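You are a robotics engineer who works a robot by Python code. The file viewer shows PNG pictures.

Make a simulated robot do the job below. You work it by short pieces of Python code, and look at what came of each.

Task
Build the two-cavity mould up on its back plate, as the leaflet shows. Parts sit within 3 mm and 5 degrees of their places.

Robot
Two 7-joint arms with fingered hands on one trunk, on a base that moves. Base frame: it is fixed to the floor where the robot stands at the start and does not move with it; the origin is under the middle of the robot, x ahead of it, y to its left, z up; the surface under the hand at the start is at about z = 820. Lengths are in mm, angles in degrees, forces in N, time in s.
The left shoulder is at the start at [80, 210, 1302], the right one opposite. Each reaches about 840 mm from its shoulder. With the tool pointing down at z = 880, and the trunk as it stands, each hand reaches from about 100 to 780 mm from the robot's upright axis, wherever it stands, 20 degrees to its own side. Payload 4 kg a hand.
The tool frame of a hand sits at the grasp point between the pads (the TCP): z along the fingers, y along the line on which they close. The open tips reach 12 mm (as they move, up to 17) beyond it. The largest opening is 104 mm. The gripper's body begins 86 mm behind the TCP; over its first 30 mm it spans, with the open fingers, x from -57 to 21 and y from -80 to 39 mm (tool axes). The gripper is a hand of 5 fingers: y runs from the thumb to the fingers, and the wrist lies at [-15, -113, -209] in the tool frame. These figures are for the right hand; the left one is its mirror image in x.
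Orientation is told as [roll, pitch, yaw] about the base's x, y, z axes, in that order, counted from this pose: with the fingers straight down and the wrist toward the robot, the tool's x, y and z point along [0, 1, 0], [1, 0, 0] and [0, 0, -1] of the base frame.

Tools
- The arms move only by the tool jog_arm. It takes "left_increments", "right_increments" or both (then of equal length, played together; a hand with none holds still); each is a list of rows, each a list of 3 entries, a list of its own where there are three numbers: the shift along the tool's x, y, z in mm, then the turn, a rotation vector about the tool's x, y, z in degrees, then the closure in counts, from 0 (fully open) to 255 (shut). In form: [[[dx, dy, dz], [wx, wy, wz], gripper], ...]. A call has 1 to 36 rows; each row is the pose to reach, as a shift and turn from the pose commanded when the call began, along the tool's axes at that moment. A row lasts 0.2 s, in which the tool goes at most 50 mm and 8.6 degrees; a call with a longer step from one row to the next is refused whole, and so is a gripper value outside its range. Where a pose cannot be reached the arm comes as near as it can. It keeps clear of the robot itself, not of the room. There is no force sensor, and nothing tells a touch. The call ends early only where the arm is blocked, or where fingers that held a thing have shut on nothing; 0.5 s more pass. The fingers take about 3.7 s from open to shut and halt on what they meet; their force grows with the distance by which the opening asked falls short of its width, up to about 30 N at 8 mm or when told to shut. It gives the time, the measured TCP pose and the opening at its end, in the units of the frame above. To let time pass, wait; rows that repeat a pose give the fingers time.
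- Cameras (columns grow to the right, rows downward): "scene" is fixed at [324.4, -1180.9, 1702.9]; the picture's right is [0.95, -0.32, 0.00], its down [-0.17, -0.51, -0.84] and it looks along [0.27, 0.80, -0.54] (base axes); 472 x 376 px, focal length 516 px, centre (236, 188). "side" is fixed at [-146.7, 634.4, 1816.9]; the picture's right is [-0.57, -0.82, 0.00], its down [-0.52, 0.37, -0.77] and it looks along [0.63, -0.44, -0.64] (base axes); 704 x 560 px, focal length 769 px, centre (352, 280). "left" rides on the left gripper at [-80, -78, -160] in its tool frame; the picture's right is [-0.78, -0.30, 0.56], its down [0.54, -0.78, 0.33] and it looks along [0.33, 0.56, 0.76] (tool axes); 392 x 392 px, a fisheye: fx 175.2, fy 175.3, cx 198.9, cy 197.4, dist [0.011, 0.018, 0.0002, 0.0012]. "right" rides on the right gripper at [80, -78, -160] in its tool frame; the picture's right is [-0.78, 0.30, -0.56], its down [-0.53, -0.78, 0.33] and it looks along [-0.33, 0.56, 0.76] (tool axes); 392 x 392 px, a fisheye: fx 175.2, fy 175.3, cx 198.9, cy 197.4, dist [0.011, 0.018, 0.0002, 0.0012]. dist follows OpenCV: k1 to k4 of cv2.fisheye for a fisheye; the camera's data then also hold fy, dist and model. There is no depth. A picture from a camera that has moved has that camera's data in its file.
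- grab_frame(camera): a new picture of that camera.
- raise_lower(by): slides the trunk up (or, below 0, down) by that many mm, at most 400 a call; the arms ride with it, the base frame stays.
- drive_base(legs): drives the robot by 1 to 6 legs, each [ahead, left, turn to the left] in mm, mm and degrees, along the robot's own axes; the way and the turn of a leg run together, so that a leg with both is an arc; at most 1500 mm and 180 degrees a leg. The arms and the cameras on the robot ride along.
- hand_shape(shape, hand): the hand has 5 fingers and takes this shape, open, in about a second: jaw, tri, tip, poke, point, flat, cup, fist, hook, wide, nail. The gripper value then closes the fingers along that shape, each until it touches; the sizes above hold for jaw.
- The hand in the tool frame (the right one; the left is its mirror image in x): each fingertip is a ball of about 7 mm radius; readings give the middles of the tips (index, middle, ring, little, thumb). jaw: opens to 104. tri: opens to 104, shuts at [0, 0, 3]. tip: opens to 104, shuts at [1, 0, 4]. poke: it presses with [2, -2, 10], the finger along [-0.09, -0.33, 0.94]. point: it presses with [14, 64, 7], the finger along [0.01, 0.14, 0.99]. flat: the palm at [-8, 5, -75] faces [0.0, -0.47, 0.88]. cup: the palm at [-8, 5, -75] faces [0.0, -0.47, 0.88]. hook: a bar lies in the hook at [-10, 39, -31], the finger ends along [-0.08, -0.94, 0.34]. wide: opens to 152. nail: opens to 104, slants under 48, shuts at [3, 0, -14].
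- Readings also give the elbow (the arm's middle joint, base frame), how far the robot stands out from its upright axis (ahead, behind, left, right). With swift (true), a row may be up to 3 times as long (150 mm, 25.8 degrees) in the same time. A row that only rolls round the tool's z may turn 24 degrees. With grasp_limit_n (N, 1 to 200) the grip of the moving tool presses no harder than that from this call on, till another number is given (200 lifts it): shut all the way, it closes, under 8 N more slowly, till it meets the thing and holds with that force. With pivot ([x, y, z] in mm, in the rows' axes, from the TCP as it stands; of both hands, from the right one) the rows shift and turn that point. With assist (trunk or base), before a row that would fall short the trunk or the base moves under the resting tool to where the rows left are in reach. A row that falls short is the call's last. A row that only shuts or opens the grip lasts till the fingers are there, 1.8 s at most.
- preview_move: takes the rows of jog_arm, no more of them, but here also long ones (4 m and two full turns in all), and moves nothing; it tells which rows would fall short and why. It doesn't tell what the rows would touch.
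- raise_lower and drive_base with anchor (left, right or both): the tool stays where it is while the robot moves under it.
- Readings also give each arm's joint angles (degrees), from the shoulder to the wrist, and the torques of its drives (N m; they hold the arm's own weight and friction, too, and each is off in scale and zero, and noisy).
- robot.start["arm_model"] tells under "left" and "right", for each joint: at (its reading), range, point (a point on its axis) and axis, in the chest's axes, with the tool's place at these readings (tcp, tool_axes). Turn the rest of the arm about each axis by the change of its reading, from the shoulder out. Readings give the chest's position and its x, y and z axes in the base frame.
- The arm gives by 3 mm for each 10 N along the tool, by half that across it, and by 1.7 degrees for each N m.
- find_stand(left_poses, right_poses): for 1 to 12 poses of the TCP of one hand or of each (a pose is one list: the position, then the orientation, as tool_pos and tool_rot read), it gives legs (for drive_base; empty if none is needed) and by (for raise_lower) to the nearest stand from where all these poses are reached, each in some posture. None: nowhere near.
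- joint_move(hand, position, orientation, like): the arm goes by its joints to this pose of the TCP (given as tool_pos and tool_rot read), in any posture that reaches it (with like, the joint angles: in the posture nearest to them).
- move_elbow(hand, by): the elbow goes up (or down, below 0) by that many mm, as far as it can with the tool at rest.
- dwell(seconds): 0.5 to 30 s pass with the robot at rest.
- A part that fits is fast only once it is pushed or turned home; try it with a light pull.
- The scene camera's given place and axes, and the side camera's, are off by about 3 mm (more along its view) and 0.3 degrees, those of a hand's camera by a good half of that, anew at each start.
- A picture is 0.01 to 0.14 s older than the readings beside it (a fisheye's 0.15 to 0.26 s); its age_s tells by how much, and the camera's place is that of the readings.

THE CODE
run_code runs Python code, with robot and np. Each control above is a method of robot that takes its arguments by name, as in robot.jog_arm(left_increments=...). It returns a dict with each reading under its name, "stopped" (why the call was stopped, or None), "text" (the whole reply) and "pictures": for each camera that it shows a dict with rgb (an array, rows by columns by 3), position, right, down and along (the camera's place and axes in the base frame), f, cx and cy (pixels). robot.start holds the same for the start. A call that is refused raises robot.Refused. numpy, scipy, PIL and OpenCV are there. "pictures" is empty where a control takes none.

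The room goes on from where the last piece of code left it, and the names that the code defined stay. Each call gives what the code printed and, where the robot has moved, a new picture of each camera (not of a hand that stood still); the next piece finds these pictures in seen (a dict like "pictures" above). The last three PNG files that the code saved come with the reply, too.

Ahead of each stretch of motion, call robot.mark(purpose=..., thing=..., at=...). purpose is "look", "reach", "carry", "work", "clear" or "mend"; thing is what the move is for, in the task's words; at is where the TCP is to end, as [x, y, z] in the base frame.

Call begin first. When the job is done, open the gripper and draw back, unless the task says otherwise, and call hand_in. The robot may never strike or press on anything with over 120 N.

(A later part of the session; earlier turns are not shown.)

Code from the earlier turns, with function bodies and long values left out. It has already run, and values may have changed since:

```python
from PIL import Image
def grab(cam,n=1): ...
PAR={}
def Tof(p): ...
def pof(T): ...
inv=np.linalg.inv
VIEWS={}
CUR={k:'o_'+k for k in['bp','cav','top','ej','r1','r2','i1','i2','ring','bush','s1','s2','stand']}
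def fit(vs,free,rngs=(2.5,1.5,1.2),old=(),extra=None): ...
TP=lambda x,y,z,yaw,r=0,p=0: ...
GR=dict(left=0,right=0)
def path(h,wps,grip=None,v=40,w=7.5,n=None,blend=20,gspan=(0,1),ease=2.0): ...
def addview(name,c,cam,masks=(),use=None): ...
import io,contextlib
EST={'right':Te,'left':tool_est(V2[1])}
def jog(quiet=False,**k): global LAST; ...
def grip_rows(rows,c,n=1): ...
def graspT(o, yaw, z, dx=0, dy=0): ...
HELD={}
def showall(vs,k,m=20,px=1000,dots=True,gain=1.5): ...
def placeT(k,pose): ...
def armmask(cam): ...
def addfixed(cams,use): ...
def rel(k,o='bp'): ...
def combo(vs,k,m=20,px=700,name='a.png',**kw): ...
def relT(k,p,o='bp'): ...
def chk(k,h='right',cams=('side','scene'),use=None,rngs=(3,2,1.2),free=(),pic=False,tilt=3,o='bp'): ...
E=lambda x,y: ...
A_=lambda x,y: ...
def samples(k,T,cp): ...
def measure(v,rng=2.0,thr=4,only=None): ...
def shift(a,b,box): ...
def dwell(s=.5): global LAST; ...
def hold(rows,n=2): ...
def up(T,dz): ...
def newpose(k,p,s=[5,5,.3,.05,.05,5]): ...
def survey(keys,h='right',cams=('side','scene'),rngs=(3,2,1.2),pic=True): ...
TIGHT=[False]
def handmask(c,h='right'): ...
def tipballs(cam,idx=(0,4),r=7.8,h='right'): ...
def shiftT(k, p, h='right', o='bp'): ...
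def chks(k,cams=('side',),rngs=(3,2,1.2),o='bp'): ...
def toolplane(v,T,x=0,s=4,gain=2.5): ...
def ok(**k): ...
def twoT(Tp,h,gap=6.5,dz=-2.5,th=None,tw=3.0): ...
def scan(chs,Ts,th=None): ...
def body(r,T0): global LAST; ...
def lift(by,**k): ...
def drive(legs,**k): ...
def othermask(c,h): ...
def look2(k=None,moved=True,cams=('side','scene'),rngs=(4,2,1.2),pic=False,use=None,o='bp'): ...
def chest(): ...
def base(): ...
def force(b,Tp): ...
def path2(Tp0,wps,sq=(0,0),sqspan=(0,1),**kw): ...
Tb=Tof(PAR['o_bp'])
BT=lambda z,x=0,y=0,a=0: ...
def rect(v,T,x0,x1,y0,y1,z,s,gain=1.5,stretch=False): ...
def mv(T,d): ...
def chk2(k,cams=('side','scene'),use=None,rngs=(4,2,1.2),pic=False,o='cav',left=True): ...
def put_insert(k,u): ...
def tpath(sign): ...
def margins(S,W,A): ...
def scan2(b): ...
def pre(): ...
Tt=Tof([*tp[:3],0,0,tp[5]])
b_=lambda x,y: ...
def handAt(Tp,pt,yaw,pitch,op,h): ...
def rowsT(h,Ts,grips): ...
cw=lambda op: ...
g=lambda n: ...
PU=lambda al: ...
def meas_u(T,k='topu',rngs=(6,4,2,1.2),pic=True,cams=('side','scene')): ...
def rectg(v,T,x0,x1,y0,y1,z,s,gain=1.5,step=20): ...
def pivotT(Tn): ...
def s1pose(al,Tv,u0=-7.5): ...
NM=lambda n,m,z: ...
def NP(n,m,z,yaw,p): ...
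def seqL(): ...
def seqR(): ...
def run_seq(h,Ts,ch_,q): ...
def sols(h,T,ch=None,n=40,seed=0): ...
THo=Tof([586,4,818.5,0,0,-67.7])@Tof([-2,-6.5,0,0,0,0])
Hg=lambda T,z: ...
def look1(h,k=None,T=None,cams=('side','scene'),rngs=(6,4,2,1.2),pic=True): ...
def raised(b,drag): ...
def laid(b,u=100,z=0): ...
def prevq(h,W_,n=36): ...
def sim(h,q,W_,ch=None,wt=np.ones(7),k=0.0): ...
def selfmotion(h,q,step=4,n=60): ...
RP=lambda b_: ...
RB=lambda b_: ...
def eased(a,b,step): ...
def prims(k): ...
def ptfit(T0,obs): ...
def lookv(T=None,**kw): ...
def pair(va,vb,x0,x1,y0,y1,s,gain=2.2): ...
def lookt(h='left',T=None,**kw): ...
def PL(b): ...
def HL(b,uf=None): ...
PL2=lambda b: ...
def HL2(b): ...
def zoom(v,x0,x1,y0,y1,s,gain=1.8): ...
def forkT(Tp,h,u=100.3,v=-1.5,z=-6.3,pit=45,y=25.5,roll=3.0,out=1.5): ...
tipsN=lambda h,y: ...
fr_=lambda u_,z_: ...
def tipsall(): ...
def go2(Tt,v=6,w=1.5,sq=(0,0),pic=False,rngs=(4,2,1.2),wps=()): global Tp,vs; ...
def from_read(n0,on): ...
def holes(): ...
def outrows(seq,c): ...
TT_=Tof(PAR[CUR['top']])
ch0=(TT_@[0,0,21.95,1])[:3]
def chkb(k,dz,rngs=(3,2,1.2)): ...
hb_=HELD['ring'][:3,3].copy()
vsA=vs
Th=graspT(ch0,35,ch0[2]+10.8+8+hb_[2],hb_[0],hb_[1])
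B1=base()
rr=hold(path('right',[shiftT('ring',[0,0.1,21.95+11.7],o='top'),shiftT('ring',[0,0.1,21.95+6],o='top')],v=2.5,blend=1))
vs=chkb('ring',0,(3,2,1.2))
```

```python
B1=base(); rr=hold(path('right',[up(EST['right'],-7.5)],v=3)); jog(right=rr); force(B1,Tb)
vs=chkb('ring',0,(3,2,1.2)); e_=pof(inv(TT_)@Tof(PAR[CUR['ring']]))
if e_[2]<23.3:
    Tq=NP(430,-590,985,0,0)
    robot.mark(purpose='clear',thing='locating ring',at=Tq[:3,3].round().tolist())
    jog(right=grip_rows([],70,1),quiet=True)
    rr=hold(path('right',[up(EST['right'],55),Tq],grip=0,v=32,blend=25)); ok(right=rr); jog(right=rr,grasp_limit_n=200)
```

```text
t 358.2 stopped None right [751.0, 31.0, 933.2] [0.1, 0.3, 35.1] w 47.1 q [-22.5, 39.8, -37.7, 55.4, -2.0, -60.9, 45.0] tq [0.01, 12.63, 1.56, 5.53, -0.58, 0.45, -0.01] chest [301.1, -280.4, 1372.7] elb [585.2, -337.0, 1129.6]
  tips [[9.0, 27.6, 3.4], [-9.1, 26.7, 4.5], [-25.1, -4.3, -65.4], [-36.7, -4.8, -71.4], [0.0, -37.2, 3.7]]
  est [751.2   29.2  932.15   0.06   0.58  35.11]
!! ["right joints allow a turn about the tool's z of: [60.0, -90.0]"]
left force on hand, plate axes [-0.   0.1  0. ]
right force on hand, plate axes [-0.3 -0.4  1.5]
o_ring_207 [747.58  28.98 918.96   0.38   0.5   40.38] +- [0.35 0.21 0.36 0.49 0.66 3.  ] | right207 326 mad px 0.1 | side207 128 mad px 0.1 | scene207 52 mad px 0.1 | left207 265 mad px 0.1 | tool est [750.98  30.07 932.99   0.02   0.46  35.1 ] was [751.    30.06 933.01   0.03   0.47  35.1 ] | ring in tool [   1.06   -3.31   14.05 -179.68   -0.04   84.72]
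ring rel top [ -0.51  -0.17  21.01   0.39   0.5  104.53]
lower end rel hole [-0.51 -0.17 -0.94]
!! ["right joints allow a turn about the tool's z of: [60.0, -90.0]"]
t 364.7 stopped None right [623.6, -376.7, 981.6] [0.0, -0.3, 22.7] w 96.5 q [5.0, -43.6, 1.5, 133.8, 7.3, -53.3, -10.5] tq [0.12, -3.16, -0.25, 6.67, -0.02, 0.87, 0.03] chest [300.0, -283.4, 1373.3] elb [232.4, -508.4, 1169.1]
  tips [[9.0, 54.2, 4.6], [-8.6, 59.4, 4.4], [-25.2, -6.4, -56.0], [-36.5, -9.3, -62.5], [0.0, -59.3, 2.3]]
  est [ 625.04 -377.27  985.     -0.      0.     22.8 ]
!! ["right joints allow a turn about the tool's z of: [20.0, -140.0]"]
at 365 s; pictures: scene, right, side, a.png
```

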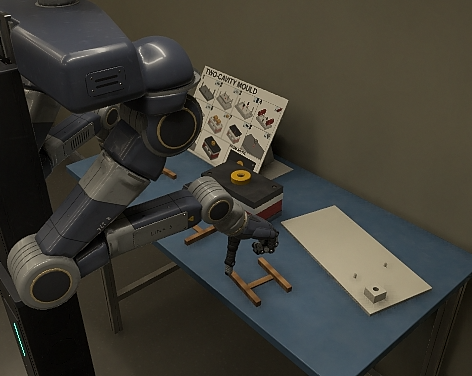

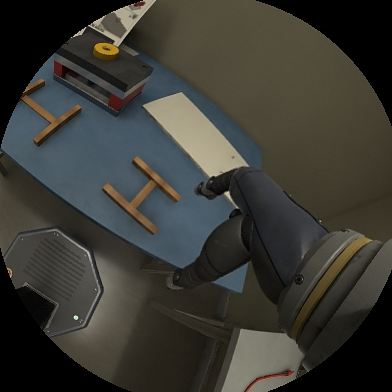

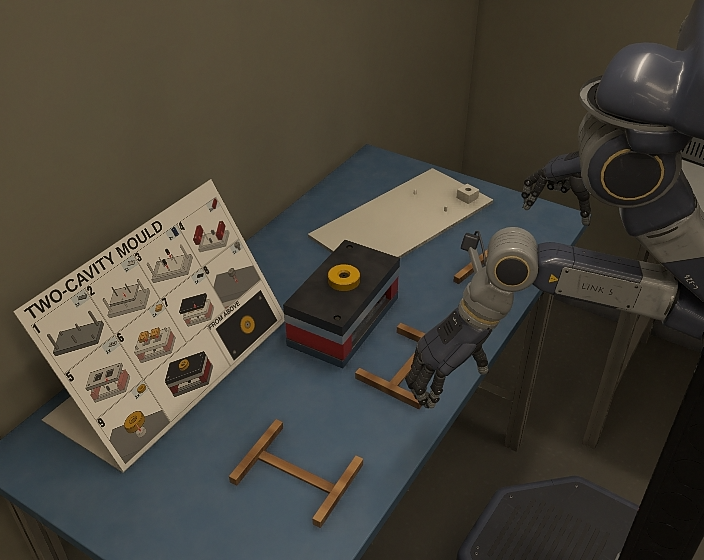

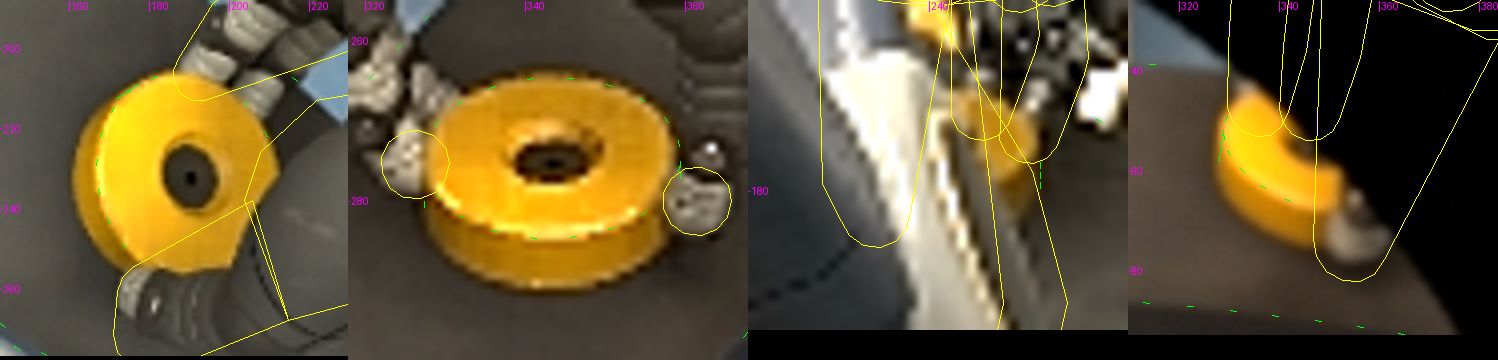

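```python
TIGHT[0]=False
nms_=[newpose('ring',[*(ch0+[0,0,.3]),0,0,0],[3,3,3,3,3,3])]+[newpose(k_,PAR[CUR[k_]],[3,3,2,2,2,3]) for k_ in ('top','cav','bp')]+[newpose(k_,PAR[CUR[k_]],[2,2,1,1,1,2]) for k_ in ('r1','r2')]
vv_=[]; 
for h_ in GR:
    c_=grab(h_,3); v_=addview('fin'+h_,c_,h_,handmask(c_,h_)+othermask(c_,h_)); vv_.append(v_)
vv_+=[addview('fin'+c_,grab(c_,3),c_,armmask(c_) if c_=='side' else [[(150,170),(232,180),(262,215),(285,235),(285,260),(150,260)]]) for c_ in ('side','scene')]
with contextlib.redirect_stdout(io.StringIO()):
    fit(vv_[:2],['v_finleft','v_finright'],rngs=(4,3,1.5)); fit(vv_,nms_+['v_finleft','v_finright'],rngs=(2,1.2))
for k_ in ('r1','r2','cav','top','ring'): rel(k_)
print('bp moved',pof(inv(Tb)@Tof(PAR[CUR['bp']])))
s0_=robot.start['pictures']['side']['rgb']; s1_=robot.grab_frame(camera='side')['pictures']['side']['rgb']
Image.fromarray(np.hstack([s0_[130:540,200:600],s1_[130:540,200:600]])).resize((1600,820),Image.LANCZOS).save('/tmp/b.png')
Image.fromarray(np.hstack([zoom(vv_[2],275,410,230,375,5,1.7),zoom(vv_[1],45,165,15,136,6,2.2)[:725]])).save('/tmp/c.png')
```

```text
r1 rel bp [92.57 -0.   21.31 -0.16  0.05 89.74]
r2 rel bp [-93.35  -0.81  19.63   0.16  -0.84 -89.88]
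cav rel bp [-0.13  0.15 60.04 -0.36 -0.14 -0.06]
top rel bp [-0.37  0.23 80.2  -0.33 -0.18 -0.05]
ring rel bp [ -1.13  -0.74 102.44  -0.51   0.01  64.12]
bp moved [-0.17  0.75 -0.6   0.39  0.27  0.11]
at 369 s; pictures: b.png, c.png
```

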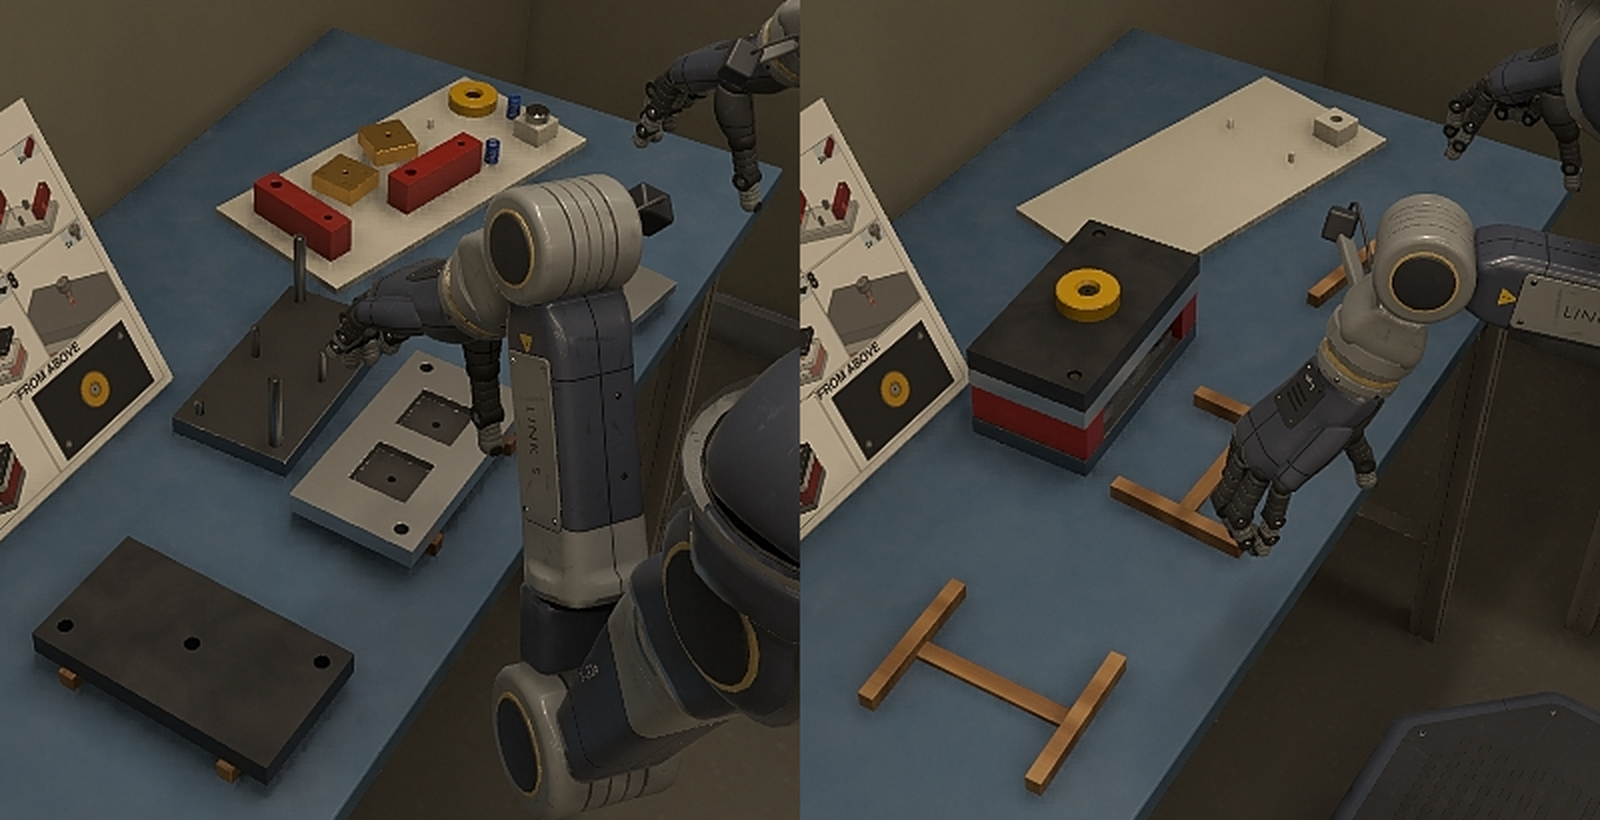

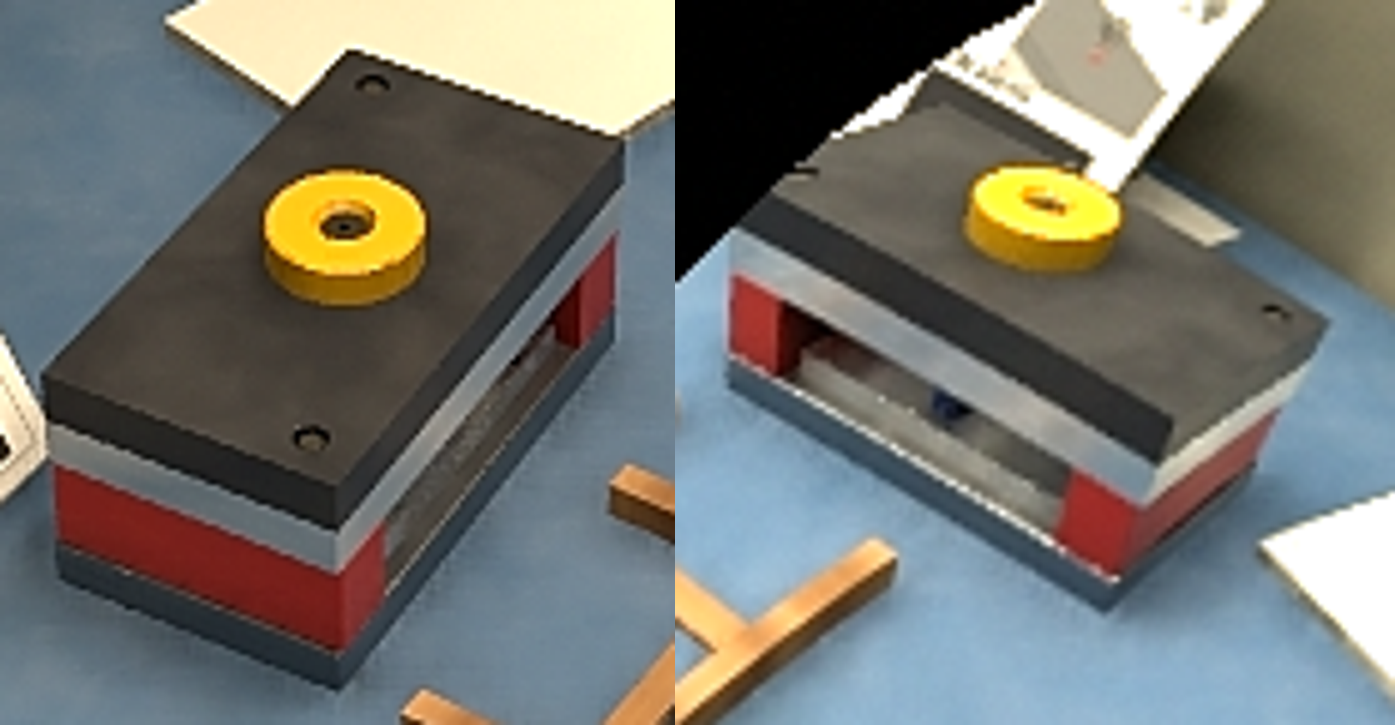

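```python
nms_=[n_ for n_,v_ in VIEWS.items() if v_['cam']=='side']; print(nms_[:45])
sel_=[nms_[i_] for i_ in np.linspace(0,min(44,len(nms_)-1),9).astype(int)]+['finside']; print(sel_)
Z_=[zoom(VIEWS[n_],405,485,160,220,4,1.2) for n_ in sel_]
Image.fromarray(np.vstack([np.hstack(Z_[:5]),np.hstack(Z_[5:])])).save('/tmp/b.png')
Image.fromarray(np.hstack([rectg(vv_[0],THo,-110,110,-100,100,15.4,2.6),rectg(vv_[2],Tt,-110,110,-100,100,0,2.6)])).save('/tmp/c.png')
```

```text
['side0', 'side13', 'side14', 'side15', 'side16', 'side17', 'side31', 'side33', 'side34', 'side47', 'side48', 'side49', 'side55', 'side57', 'side59', 'side60', 'side61', 'side62', 'side67', 'side70', 'side71', 'side72', 'side73', 'side79', 'side81', 'side83', 'side85', 'side86', 'side88', 'side89', 'side90', 'side91', 'side92', 'side94', 'side97', 'side99', 'side100', 'side101', 'side102', 'side105', 'side106', 'side107', 'side108', 'side109', 'side113']
['side0', 'side17', 'side49', 'side61', 'side73', 'side86', 'side94', 'side102', 'side113', 'finside']
at 369 s; pictures: b.png, c.png
```

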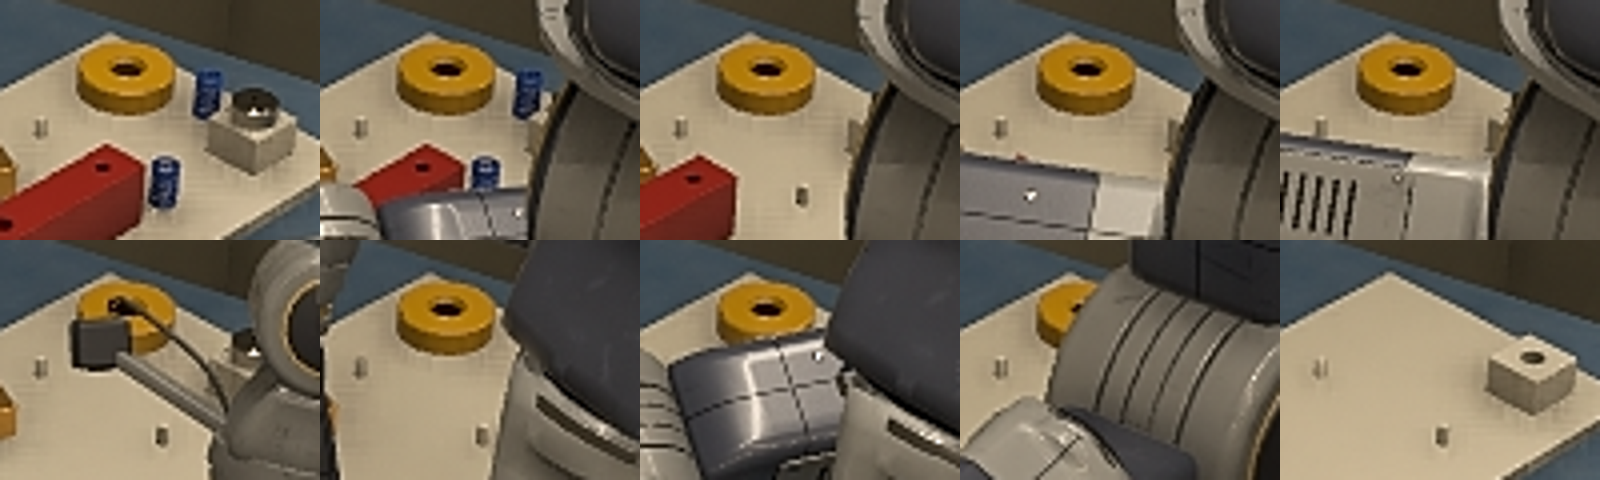

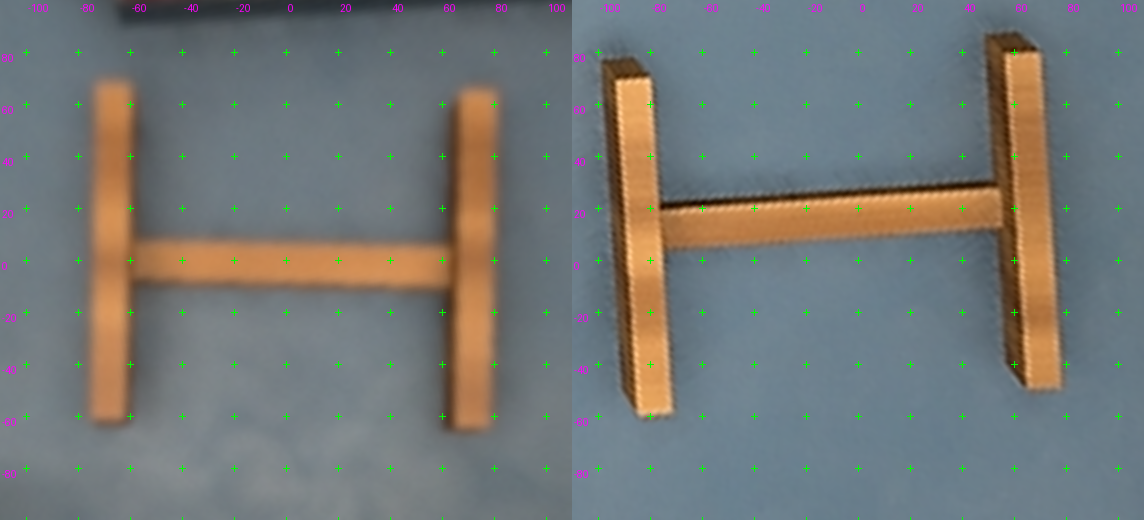

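Request:
hand_in()

```text
Handed in.
```

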